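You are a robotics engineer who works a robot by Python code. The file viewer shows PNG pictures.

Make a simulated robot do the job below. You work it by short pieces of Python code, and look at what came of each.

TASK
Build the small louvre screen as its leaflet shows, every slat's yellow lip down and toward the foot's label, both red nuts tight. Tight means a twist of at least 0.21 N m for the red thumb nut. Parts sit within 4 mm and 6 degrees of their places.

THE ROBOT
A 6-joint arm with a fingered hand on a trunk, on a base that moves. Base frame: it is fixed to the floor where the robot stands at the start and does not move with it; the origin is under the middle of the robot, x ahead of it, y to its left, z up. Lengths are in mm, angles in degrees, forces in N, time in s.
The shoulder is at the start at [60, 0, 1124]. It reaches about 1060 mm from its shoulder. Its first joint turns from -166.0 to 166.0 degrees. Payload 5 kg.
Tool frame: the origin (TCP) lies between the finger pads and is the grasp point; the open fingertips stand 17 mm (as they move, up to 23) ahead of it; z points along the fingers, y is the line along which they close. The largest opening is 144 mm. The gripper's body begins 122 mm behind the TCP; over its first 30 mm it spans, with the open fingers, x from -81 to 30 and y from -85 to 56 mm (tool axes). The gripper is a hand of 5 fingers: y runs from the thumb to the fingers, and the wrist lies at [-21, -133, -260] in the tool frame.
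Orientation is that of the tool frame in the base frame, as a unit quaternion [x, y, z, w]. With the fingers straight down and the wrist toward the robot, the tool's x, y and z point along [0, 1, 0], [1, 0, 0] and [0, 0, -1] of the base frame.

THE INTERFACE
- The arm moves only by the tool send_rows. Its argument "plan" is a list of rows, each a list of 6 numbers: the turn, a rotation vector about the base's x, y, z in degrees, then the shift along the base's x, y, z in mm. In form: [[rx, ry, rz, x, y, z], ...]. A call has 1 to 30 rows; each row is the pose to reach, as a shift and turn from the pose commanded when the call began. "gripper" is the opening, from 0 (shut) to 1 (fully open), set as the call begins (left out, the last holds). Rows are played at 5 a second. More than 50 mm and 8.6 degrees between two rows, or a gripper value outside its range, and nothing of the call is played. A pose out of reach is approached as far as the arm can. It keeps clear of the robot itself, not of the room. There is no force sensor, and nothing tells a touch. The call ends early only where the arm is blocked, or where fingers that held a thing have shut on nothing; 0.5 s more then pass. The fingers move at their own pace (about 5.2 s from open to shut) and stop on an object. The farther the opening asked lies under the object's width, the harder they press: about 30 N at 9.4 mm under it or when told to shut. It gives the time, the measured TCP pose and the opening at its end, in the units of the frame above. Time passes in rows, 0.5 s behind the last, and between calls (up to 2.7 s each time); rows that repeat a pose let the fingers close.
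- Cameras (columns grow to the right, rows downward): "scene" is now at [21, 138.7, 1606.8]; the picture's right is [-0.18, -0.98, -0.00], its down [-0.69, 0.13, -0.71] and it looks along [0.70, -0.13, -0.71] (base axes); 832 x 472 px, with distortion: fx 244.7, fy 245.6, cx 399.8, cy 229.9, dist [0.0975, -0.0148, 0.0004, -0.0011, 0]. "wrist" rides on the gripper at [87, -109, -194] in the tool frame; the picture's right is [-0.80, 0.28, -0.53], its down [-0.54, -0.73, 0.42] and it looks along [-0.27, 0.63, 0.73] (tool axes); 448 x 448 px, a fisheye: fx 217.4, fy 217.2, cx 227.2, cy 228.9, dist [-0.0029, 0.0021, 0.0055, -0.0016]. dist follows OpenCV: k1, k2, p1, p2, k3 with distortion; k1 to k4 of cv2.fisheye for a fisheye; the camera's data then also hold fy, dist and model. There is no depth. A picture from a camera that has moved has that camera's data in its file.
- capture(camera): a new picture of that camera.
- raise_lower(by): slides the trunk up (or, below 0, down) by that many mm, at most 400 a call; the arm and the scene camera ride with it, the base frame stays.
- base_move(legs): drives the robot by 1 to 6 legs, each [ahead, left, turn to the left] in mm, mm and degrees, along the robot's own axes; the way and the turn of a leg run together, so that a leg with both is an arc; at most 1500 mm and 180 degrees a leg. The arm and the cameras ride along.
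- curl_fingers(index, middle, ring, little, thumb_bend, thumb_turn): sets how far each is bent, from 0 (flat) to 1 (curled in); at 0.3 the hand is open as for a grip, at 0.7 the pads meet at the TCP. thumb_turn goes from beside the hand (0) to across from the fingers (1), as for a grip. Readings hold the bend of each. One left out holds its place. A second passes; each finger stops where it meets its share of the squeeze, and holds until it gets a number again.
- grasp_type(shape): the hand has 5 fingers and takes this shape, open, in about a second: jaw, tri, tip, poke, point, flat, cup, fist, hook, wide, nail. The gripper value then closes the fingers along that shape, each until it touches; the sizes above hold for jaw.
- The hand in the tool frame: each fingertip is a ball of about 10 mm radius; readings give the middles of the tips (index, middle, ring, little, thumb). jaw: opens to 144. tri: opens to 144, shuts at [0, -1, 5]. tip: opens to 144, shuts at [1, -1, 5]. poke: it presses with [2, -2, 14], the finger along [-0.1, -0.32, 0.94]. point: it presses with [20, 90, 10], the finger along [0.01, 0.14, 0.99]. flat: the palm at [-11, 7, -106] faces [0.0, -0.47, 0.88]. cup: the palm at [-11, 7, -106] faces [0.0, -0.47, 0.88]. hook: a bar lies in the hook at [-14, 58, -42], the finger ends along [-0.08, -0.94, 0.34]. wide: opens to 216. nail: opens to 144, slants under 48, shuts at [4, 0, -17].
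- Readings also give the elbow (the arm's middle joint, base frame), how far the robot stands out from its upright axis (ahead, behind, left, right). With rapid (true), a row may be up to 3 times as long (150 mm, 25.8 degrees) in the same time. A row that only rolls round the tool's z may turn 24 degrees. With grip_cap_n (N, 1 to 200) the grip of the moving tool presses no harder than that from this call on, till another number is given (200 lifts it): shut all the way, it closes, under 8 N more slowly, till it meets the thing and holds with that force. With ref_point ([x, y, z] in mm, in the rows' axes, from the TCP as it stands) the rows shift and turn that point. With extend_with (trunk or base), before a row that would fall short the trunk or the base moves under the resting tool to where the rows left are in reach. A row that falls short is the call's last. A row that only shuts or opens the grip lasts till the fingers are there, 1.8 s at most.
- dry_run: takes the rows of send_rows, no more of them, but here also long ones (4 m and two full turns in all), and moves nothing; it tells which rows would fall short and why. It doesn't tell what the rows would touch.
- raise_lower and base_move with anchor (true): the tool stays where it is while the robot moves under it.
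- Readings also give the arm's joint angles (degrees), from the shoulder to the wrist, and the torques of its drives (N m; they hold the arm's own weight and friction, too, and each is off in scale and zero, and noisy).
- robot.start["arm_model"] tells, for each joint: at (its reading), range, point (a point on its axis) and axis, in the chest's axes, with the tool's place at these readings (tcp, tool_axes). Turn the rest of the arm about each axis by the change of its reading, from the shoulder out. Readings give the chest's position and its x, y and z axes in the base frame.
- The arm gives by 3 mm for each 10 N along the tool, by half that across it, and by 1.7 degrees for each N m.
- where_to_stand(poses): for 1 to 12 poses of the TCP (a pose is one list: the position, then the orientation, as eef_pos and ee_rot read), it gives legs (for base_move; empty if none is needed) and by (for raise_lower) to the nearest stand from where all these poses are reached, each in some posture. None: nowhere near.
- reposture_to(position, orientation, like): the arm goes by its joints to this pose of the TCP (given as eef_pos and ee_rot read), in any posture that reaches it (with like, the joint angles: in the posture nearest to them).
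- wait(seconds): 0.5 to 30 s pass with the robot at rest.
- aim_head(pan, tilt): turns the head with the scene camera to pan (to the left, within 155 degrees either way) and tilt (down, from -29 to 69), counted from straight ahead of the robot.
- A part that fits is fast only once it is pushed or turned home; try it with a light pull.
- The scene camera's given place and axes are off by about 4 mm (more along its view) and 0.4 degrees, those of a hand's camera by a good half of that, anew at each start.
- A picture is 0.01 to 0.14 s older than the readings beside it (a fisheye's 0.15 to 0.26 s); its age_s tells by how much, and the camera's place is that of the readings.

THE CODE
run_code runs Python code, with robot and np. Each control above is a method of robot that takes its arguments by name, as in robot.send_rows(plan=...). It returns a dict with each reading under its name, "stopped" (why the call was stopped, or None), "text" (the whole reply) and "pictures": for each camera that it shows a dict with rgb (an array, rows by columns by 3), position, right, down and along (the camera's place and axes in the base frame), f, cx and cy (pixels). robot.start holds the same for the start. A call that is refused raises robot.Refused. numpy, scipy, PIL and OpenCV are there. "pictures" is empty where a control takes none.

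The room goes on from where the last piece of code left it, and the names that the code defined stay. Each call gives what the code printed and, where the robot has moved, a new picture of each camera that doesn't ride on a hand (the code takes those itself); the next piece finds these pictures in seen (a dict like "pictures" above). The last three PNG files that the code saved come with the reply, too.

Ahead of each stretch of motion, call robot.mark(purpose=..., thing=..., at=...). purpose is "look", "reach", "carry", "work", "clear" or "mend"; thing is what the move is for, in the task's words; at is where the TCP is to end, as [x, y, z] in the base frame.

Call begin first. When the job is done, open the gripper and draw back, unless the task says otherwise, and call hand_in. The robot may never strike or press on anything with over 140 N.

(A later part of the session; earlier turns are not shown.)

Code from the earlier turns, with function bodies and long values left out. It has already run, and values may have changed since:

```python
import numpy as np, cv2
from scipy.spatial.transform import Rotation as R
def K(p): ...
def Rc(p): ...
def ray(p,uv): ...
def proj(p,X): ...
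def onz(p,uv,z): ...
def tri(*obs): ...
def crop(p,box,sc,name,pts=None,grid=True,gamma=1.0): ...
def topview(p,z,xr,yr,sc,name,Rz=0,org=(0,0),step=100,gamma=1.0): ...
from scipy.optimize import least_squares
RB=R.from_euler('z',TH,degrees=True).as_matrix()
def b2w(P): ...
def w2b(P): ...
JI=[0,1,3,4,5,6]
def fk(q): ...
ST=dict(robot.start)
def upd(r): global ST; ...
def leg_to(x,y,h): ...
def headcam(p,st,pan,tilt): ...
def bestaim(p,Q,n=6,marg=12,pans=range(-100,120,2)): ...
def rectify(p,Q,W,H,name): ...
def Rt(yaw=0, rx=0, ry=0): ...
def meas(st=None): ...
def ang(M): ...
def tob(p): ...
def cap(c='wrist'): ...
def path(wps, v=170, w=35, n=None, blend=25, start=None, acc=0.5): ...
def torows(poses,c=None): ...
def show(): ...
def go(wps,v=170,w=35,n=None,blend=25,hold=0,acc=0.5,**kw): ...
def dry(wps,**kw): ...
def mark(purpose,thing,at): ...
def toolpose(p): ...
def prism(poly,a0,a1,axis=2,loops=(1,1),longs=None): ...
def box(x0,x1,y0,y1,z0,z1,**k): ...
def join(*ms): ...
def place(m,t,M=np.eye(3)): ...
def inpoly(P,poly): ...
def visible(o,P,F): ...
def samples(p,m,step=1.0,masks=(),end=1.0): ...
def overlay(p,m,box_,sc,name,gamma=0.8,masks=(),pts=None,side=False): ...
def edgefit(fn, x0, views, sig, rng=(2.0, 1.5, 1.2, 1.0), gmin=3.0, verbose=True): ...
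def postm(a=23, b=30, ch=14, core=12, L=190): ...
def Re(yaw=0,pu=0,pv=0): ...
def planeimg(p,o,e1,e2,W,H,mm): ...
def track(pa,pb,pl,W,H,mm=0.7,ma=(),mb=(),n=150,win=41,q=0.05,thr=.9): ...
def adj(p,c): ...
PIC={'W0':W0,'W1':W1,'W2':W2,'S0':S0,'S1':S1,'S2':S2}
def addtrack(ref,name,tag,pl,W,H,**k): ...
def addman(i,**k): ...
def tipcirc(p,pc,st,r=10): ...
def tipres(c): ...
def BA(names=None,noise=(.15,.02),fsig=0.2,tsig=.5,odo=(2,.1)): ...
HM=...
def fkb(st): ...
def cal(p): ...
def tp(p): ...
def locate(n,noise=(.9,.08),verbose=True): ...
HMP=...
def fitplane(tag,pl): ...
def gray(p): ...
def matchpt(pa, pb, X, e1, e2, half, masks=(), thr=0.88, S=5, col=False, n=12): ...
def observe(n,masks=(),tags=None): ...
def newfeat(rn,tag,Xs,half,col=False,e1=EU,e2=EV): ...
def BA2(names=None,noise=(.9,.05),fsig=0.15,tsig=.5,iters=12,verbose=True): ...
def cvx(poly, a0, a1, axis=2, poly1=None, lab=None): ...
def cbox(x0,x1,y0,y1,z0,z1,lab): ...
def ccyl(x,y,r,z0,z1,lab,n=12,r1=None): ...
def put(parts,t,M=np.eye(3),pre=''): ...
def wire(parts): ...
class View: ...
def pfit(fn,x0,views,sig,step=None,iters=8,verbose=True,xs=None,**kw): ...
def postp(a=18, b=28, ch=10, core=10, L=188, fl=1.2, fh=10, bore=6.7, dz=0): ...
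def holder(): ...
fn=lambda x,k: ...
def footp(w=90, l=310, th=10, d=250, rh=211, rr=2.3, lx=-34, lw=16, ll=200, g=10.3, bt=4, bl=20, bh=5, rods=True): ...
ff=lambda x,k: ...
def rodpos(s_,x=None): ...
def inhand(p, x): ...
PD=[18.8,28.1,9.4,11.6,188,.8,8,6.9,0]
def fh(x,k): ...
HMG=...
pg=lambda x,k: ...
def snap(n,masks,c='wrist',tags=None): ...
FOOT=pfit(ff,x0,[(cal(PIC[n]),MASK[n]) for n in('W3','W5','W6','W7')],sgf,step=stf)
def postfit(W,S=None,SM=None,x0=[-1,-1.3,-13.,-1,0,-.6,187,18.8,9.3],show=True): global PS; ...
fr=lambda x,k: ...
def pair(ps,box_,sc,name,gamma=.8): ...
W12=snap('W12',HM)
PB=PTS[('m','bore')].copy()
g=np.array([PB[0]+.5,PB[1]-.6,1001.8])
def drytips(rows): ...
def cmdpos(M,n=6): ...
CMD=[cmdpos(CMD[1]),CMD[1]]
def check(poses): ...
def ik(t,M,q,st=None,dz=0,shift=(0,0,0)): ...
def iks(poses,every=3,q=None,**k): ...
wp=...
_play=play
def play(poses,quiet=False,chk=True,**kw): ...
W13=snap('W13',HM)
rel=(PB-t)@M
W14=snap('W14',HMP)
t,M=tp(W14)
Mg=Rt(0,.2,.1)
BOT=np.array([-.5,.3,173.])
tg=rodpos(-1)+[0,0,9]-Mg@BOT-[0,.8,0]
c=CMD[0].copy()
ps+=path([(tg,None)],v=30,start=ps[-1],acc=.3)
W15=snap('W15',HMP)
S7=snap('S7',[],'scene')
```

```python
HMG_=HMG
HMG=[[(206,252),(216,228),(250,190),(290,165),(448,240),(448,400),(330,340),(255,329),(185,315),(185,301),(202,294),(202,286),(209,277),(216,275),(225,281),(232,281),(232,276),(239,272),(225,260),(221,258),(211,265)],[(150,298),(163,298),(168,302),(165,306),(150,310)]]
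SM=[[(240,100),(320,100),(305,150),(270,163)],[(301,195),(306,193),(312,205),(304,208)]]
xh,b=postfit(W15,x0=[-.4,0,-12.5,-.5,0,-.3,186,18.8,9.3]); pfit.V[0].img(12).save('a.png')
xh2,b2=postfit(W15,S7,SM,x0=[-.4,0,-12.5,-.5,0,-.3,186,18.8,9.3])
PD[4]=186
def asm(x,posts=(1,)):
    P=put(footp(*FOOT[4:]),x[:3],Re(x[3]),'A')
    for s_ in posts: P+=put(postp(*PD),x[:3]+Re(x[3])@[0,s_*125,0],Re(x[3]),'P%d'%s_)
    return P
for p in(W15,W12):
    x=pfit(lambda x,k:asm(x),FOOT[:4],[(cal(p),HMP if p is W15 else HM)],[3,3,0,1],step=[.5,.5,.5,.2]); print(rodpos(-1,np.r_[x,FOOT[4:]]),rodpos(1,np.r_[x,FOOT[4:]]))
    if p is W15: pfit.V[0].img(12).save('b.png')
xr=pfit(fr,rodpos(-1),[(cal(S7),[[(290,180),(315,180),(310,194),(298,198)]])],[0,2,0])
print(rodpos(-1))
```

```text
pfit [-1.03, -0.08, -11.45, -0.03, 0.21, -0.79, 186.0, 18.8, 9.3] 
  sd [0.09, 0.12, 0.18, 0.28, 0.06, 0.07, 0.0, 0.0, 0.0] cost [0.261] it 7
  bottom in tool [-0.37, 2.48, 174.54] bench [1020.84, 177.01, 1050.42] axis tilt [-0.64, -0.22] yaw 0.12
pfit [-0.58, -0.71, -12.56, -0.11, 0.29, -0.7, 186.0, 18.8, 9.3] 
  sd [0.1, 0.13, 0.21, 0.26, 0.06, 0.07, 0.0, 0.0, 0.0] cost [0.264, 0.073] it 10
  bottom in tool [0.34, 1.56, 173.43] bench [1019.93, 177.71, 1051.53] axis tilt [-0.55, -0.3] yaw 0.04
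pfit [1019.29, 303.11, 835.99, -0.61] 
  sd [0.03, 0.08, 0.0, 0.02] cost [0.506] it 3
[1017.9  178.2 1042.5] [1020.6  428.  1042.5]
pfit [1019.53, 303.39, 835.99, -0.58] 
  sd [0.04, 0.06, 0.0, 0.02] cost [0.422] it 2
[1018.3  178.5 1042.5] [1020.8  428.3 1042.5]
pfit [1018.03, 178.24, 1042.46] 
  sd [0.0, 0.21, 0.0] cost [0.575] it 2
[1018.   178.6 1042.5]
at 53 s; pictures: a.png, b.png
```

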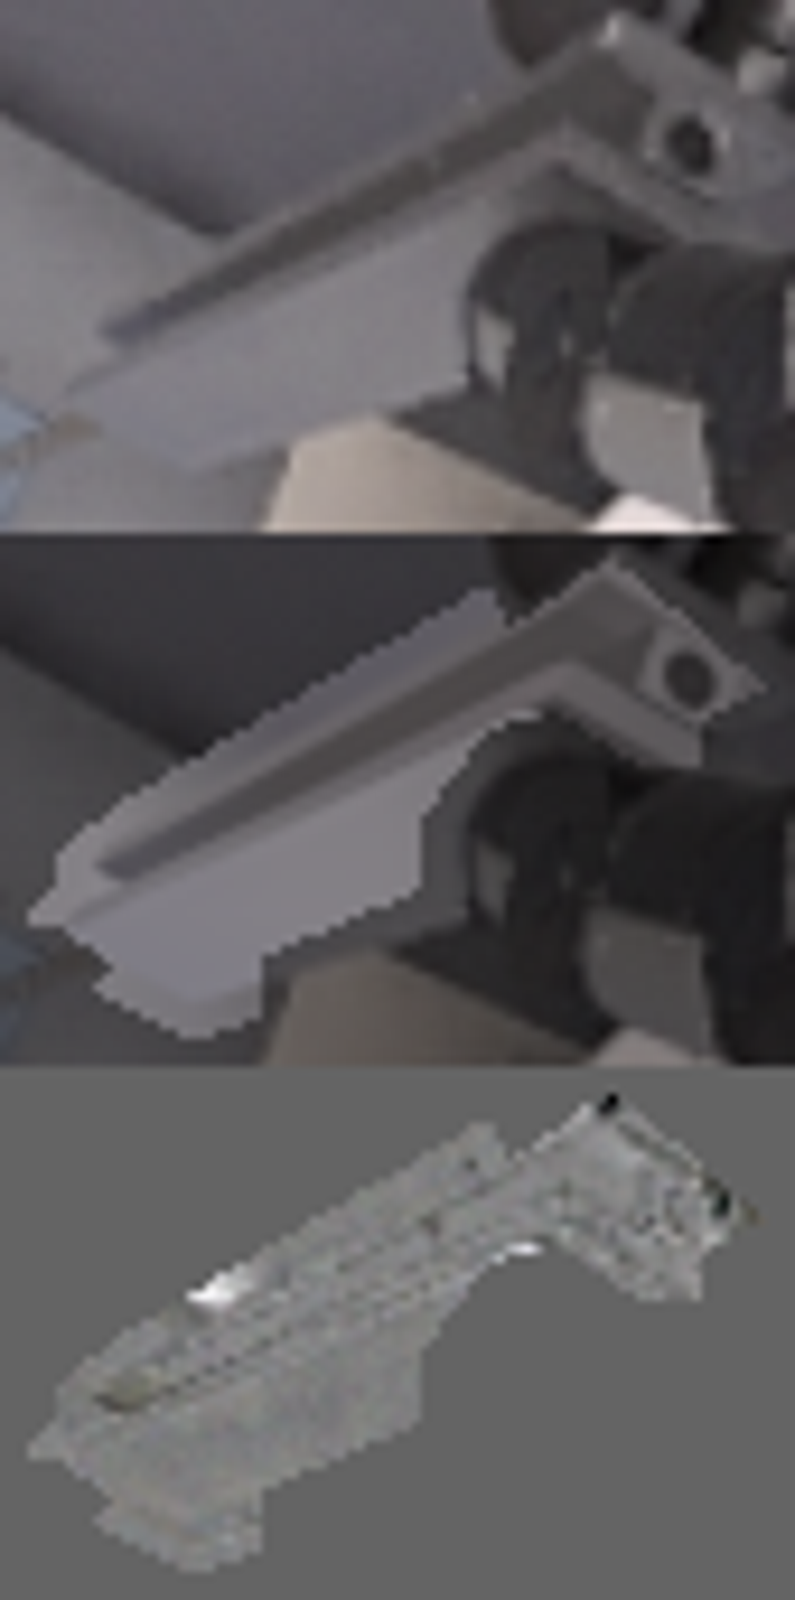

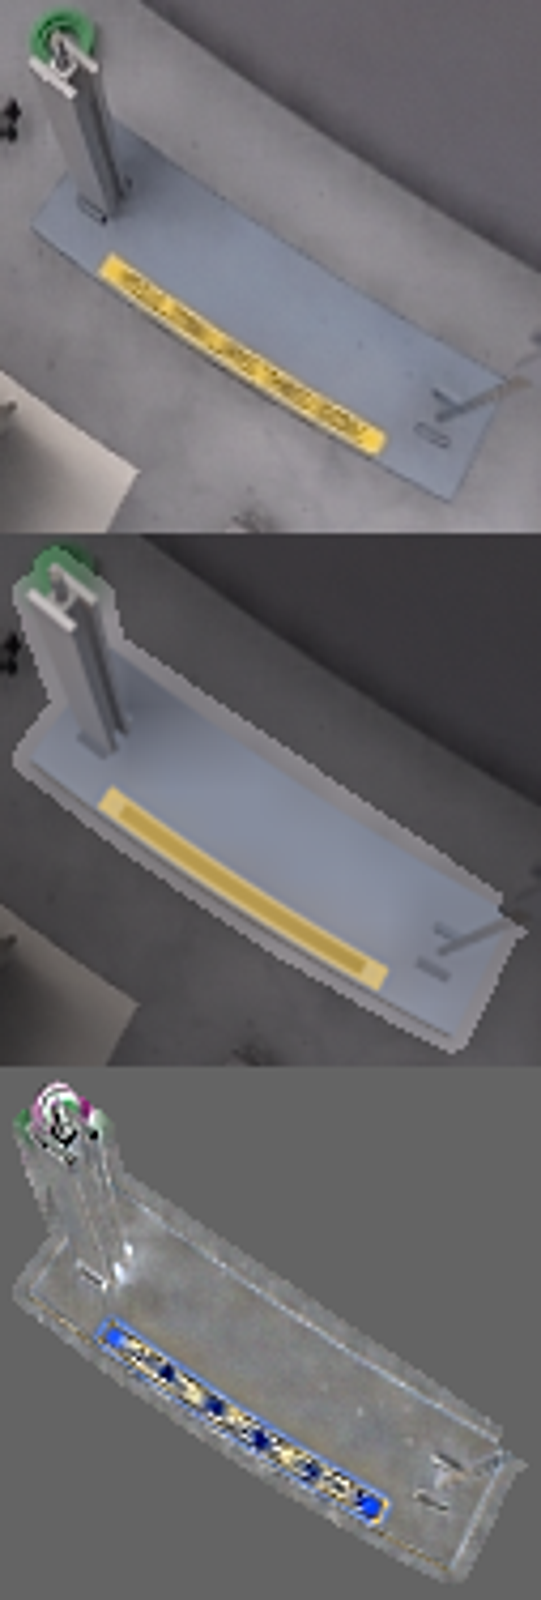

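```python
c=CMD[0].copy(); tq0=np.array(ST['joint torques'])
def free(tq0,a=2.5,b=1.6):
    d=np.array(ST['joint torques'])-tq0; print('  dtq',d.round(2).tolist()); return abs(d[1])<a and abs(d[3])<b
go([(c+[-2.1,.2,-4],None),(c+[-2.1,.2,-14],None)],v=10,blend=0,acc=.3)
assert free(tq0)
W16=snap('W16',HMP); xh,b=postfit(W16,x0=[-.4,0,-12.5,-.5,0,-.3,186,18.8,9.3])
pair([W15,W16],(135,240,255,330),9,'a.png')
assert xh[2]>-13.5 and b[2]<1039 and np.hypot(b[0]-1018,b[1]-177.5)<2.5
go([([c[0]-1.2,c[1]+1.0,1160],None),([c[0]-1.8,c[1]+1.2,1018],None)],v=60,acc=.8)
W17=snap('W17',HMP)
print(tp(W17)[0]-CMD[0],ang(tp(W17)[1]).round(2).tolist())
crop(W17,(135,240,265,340),12,'b.png',gamma=.8); crop(W17,(0,0,448,448),3,'c.png')
```

```text
t 55.3 pos [1015.9  178.3 1210. ] ang [0.21, 0.16, -0.02] cmd [1016.2  178.2 1210.5] [0.0, 0.2, 0.1] w 18.9 stop None
  q [-3.5, -1.8, 0.0, 98.2, -17.5, 54.5, -9.4] tq [1.96, -22.17, 0.3, -20.37, -0.19, -2.28, -0.23] chest z 1124.1
  tips [[11.8, 19.0, 4.8], [-11.3, 17.7, 4.9], [-34.5, -7.4, -92.8], [-52.4, -6.5, -99.7], [-0.7, -17.7, 3.5]] [0.66, 0.66, 1.0, 1.0, 0.65, 1.0]
  dtq [0.58, 0.23, 0.41, 0.96, 0.16, -0.15, 0.04]
{'o': 69, 'oo': 49, 'f': 2, 't': 2, 'h': 2, 'c': 1}
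W16 125 dx [1.87, -1.15, -0.35, 0.09, -0.02, 0.01] med 0.044
pfit [-0.98, -0.15, -11.64, 0.43, 0.19, -0.98, 186.0, 18.8, 9.3] 
  sd [0.1, 0.15, 0.23, 0.31, 0.06, 0.07, 0.0, 0.0, 0.0] cost [0.231] it 11
  bottom in tool [-0.32, 3.01, 174.34] bench [1019.17, 177.59, 1038.87] axis tilt [-0.81, -0.21] yaw 0.59
t 59.8 pos [1017.1  179.6 1018.6] ang [0.3, 0.09, 0.07] cmd [1016.5  179.2 1018. ] [0.0, 0.2, 0.1] w 18.6 stop None
  q [-3.7, 6.1, 0.0, 117.0, -12.7, 23.1, 3.7] tq [0.13, -22.26, 0.05, -17.19, 0.11, -1.8, -0.13] chest z 1124.1
  tips [[11.8, 19.0, 4.8], [-12.0, 19.5, 5.1], [-36.2, -5.6, -92.8], [-52.4, -6.5, -99.7], [0.7, -17.2, 3.8]] [0.65, 0.66, 1.0, 1.0, 0.66, 1.0]
{'o': 13, 'oo': 5, 'f': 2, 't': 1, 'h': 1}
W17 22 dx [1.18, -2.42, -0.53, 0.09, 0.02, -0.01] med 0.035
[ 1.7 -0.1  3.2] [0.14, -0.01, -0.02]
at 60 s; pictures: scene, a.png, b.png, c.png
```

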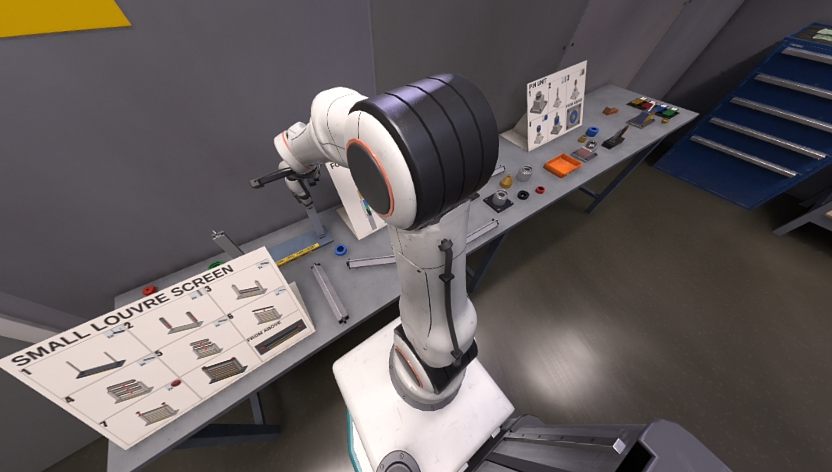

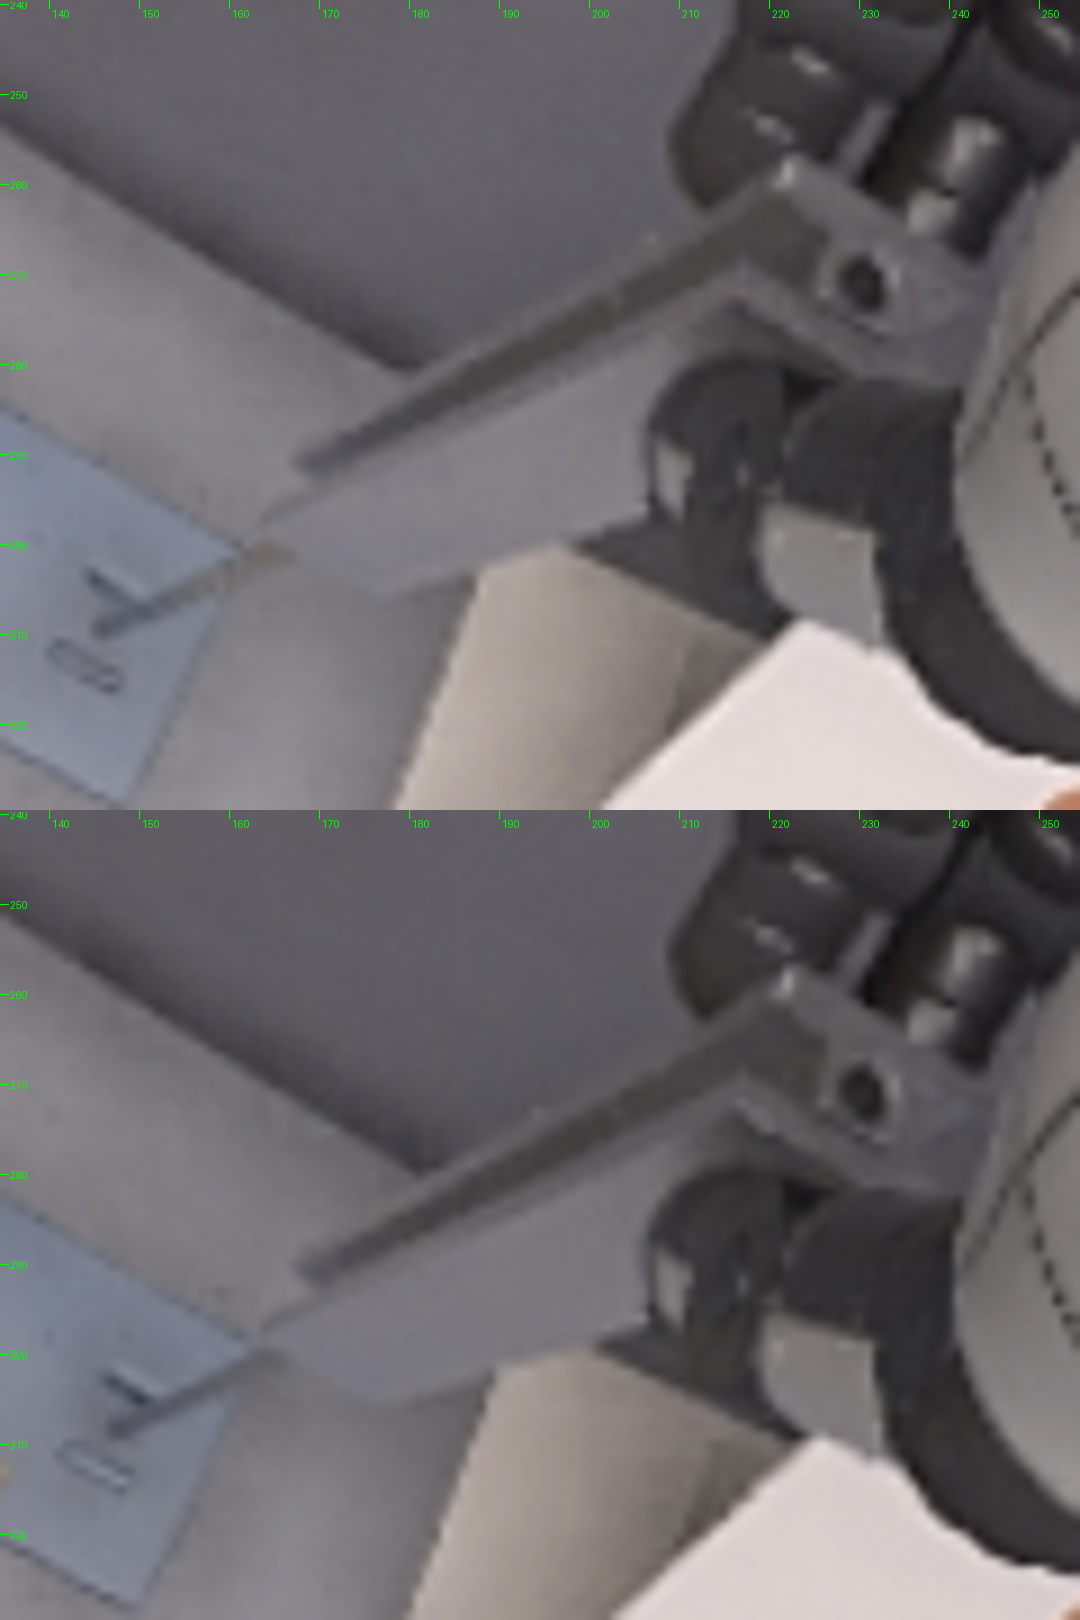

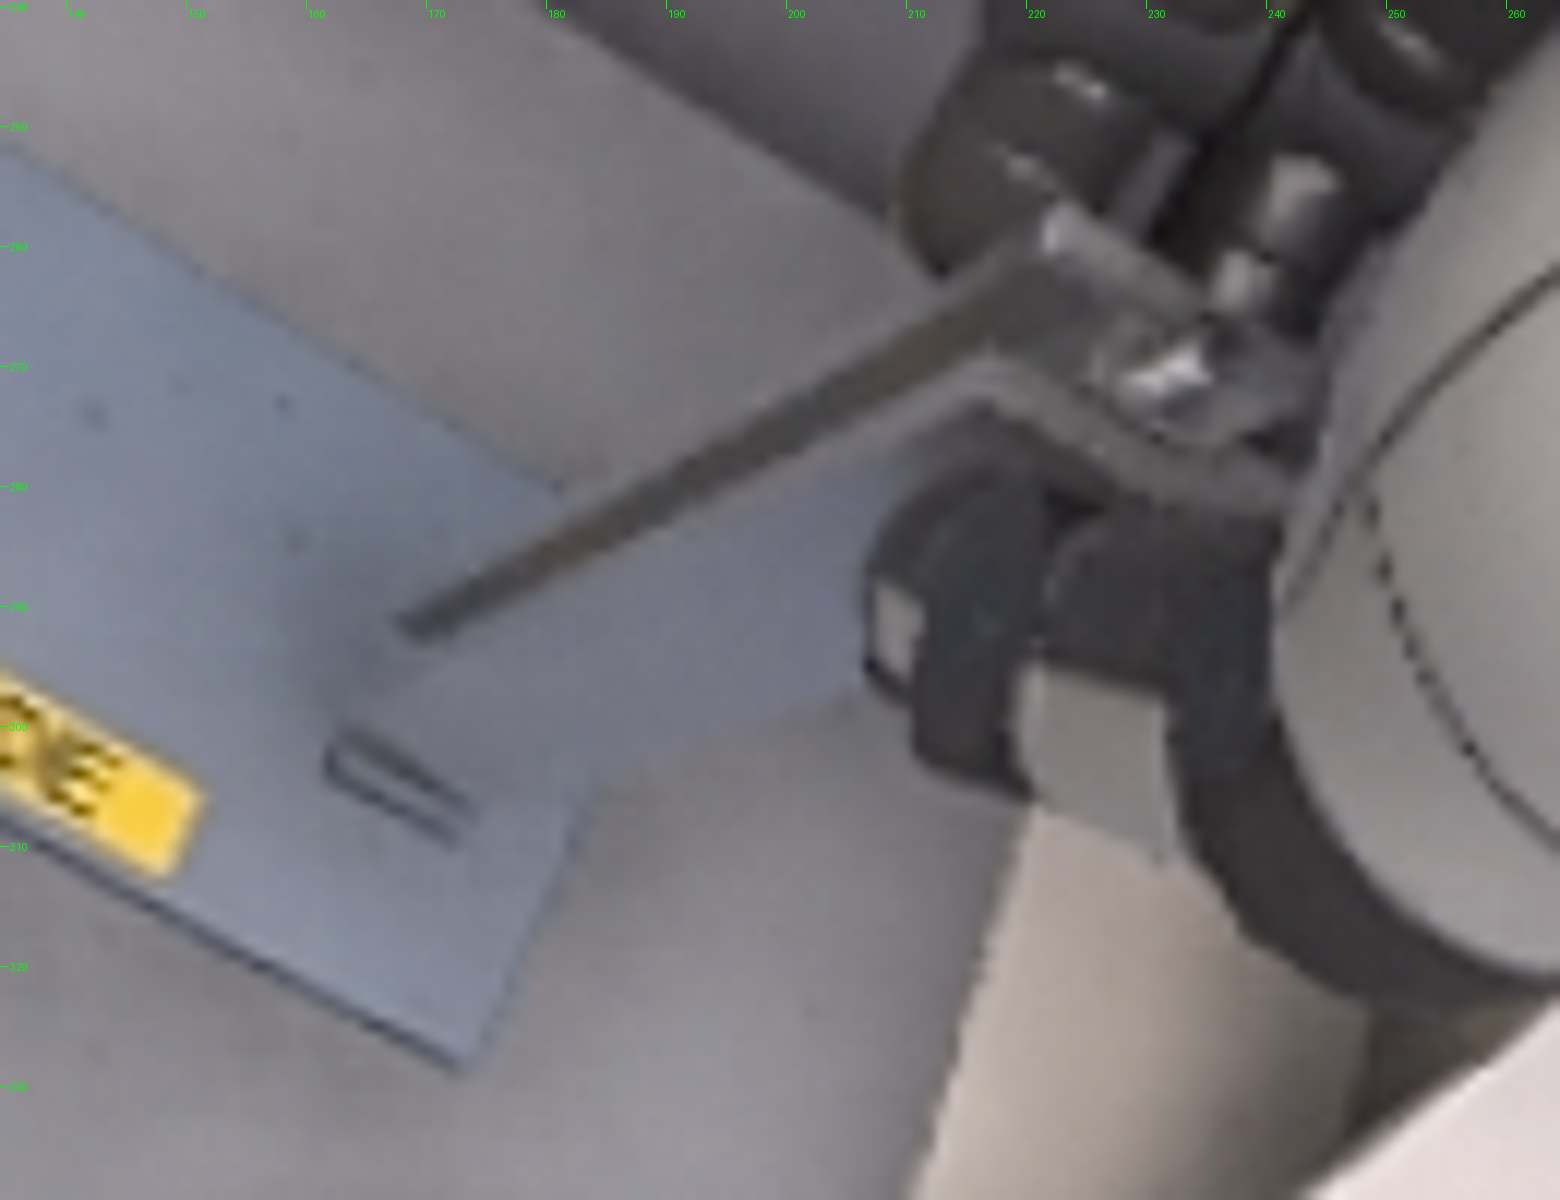

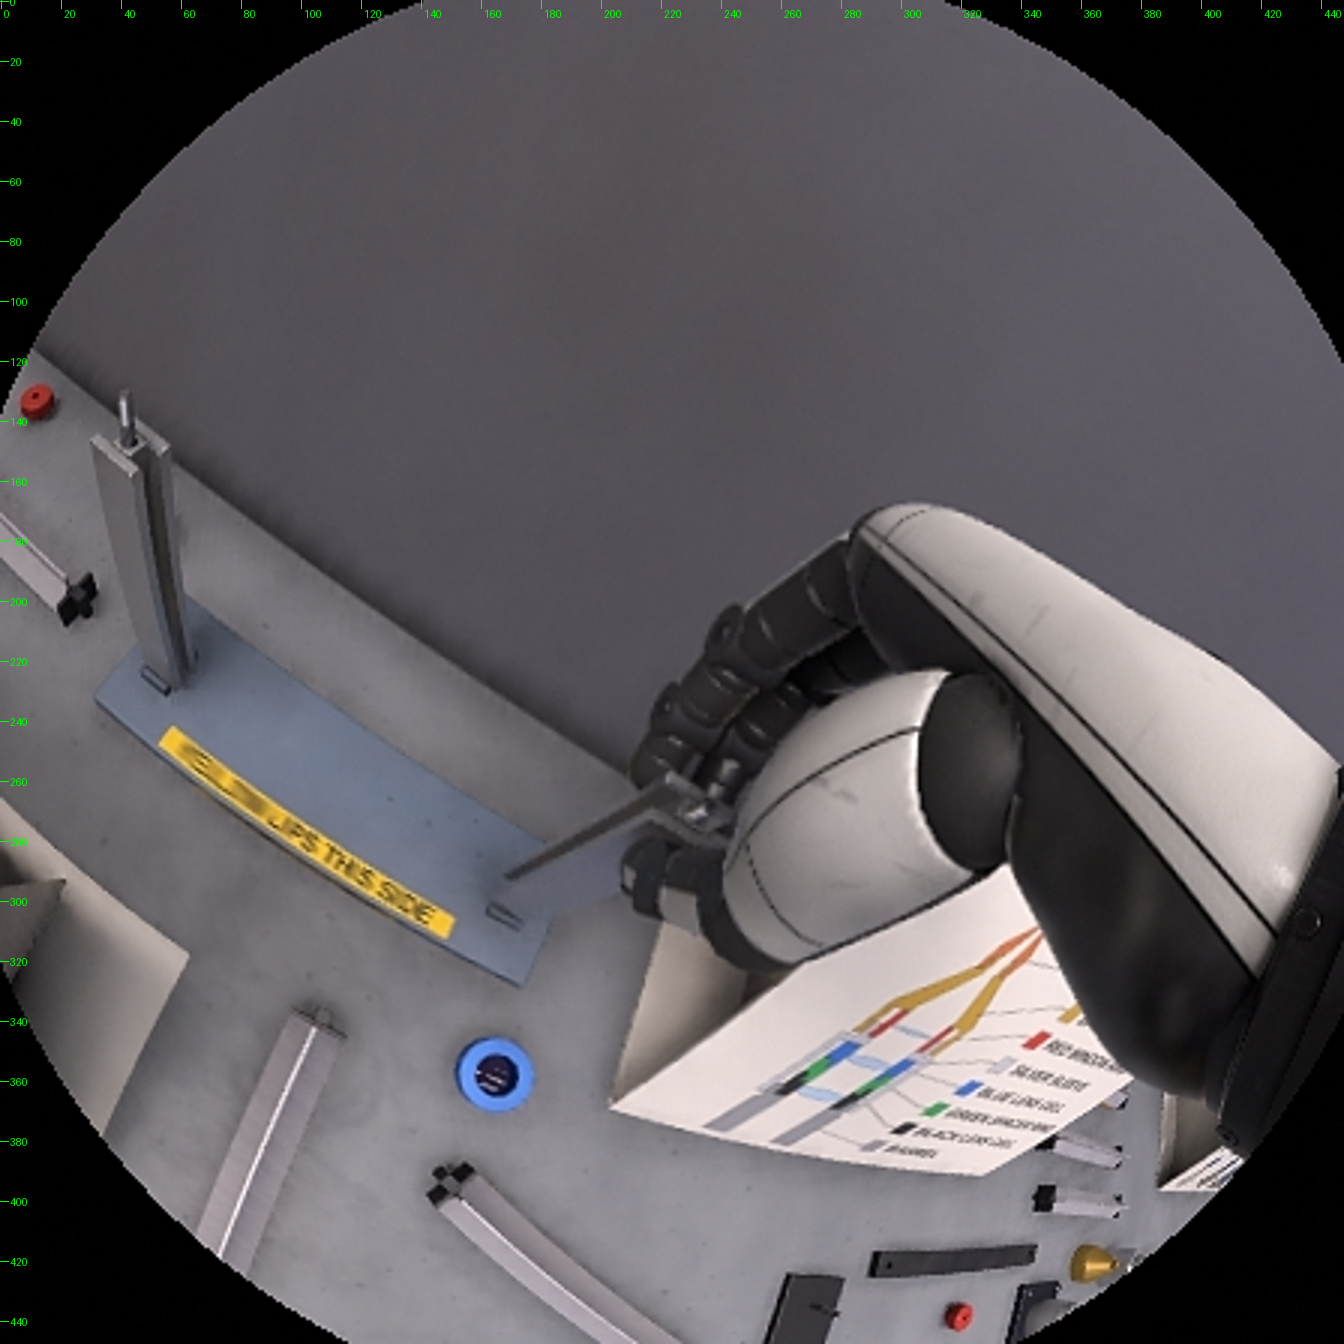

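```python
W17b=snap('W17b',HMP)
for n in PIC:
    p=PIC[n]
    if n[0]=='W' and 'cmd' in p: print(n,p['age_s'],tp(p)[0]-p['cmd'][0],toolpose(p)[0]-p['cmd'][0],meas(p['st'])[0]-p['cmd'][0])
```

```text
{'o': 13, 'oo': 5, 'f': 2, 't': 1, 'h': 1}
W17b 22 dx [1.19, -2.37, -0.51, 0.09, 0.02, -0.01] med 0.039
W2 0.231 [-0.8 -0.5  0.9] [-1.  -0.1  0.6] [-0.6  0.7  0.8]
W3 0.232 [ 0.6  0.5 -0.2] [ 1.4 -1.9 -0.2] [-0.1  0.9 -0.2]
W4 0.235 [-0.   0.7 -0.1] [-1.6  0.8  0.3] [ 0.4  0.1 -1. ]
W5 0.239 [-0.8 -0.  -1.9] [ 0.  -1.  -0.9] [-0.   0.6 -1.1]
W6 0.229 [ 0.9  1.2 -0.6] [-0.4  0.4  1.4] [ 0.8  0.8 -0.2]
W7 0.233 [-0.3  0.5  1.4] [0.1 0.1 2. ] [-0.1  1.1  0.1]
W8 0.22 [-0.4  1.   1.4] [-0.1 -0.1  1.4] [-0.3  1.2  0.9]
W9 0.223 [-0.4  0.9  1.1] [-0.9 -0.6  0.4] [-1.   0.3 -0.8]
W10 0.215 [1.7 1.1 3. ] [ 0.8 -0.2  1.4] [1.4 0.8 0.1]
W11 0.218 [1.8 0.8 0.3] [0.8 0.8 0.2] [1.  0.9 0.6]
W12 0.208 [-1.2 -0.2  1.1] [-1.9 -1.9  1.7] [-1.1  1.4  1.3]
W13 0.237 [-0.9 -2.3  1.2] [-0.1 -2.4  1.9] [ 0.1 -1.8  0.5]
W14 0.208 [-1.5 -2.1  0.7] [-1.3 -1.9  0.5] [-1.3 -0.6 -0.8]
W15 0.219 [ 0.5 -0.7  0.5] [-0.5 -0.4 -0.1] [-0.5 -1.  -0.7]
W16 0.239 [ 0.4 -0.3  2.8] [-1.   0.2  1. ] [-0.4  0.1 -0.5]
W17 0.213 [ 1.7 -0.1  3.2] [-0.4 -0.7  1. ] [0.5 0.4 0.6]
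W17b 0.213 [ 1.7 -0.1  3.2] [-0.4 -0.7  1. ] [0.5 0.4 0.6]
at 60 s; pictures: none, as the robot has not moved
```

```python
c=CMD[0].copy(); tq0=np.array(ST['joint torques'])
mark('work','second post',[c[0],c[1],1005.5])
go([([c[0]+.3,c[1],1005.5],Rt(-.5,.2,.1))],v=14,acc=.3)
free(tq0)
W18=snap('W18',HMP); pair([W17,W18],(135,250,255,330),10,'a.png')
crop(W13,(170,310,310,400),12,'b.png',gamma=.7)
crop(W17,(60,320,200,448),12,'c.png',gamma=.7)
```

```text
t 61.1 pos [1016.5  179.  1005.4] ang [-0.27, -0.09, -0.07] cmd [1016.8  179.2 1005.5] [-0.5, 0.2, 0.1] w 18.6 stop None
  q [-3.7, 7.1, 0.0, 117.8, -13.8, 21.2, 6.2] tq [2.28, -22.57, 0.34, -16.41, -0.36, -1.62, -0.37] chest z 1124.1
  tips [[11.8, 19.0, 4.8], [-12.0, 19.5, 5.1], [-36.2, -5.6, -92.8], [-52.4, -6.5, -99.7], [0.5, -16.8, 3.3]] [0.65, 0.66, 1.0, 1.0, 0.66, 1.0]
  dtq [2.15, -0.31, 0.29, 0.78, -0.47, 0.18, -0.24]
{'o': 43, 'oo': 26, 'f': 2, 't': 1, 'h': 1, 'c': 1}
W18 74 dx [0.78, -2.35, -0.38, 0.0, 0.05, -0.03] med 0.043
at 61 s; pictures: scene, a.png, b.png, c.png
```

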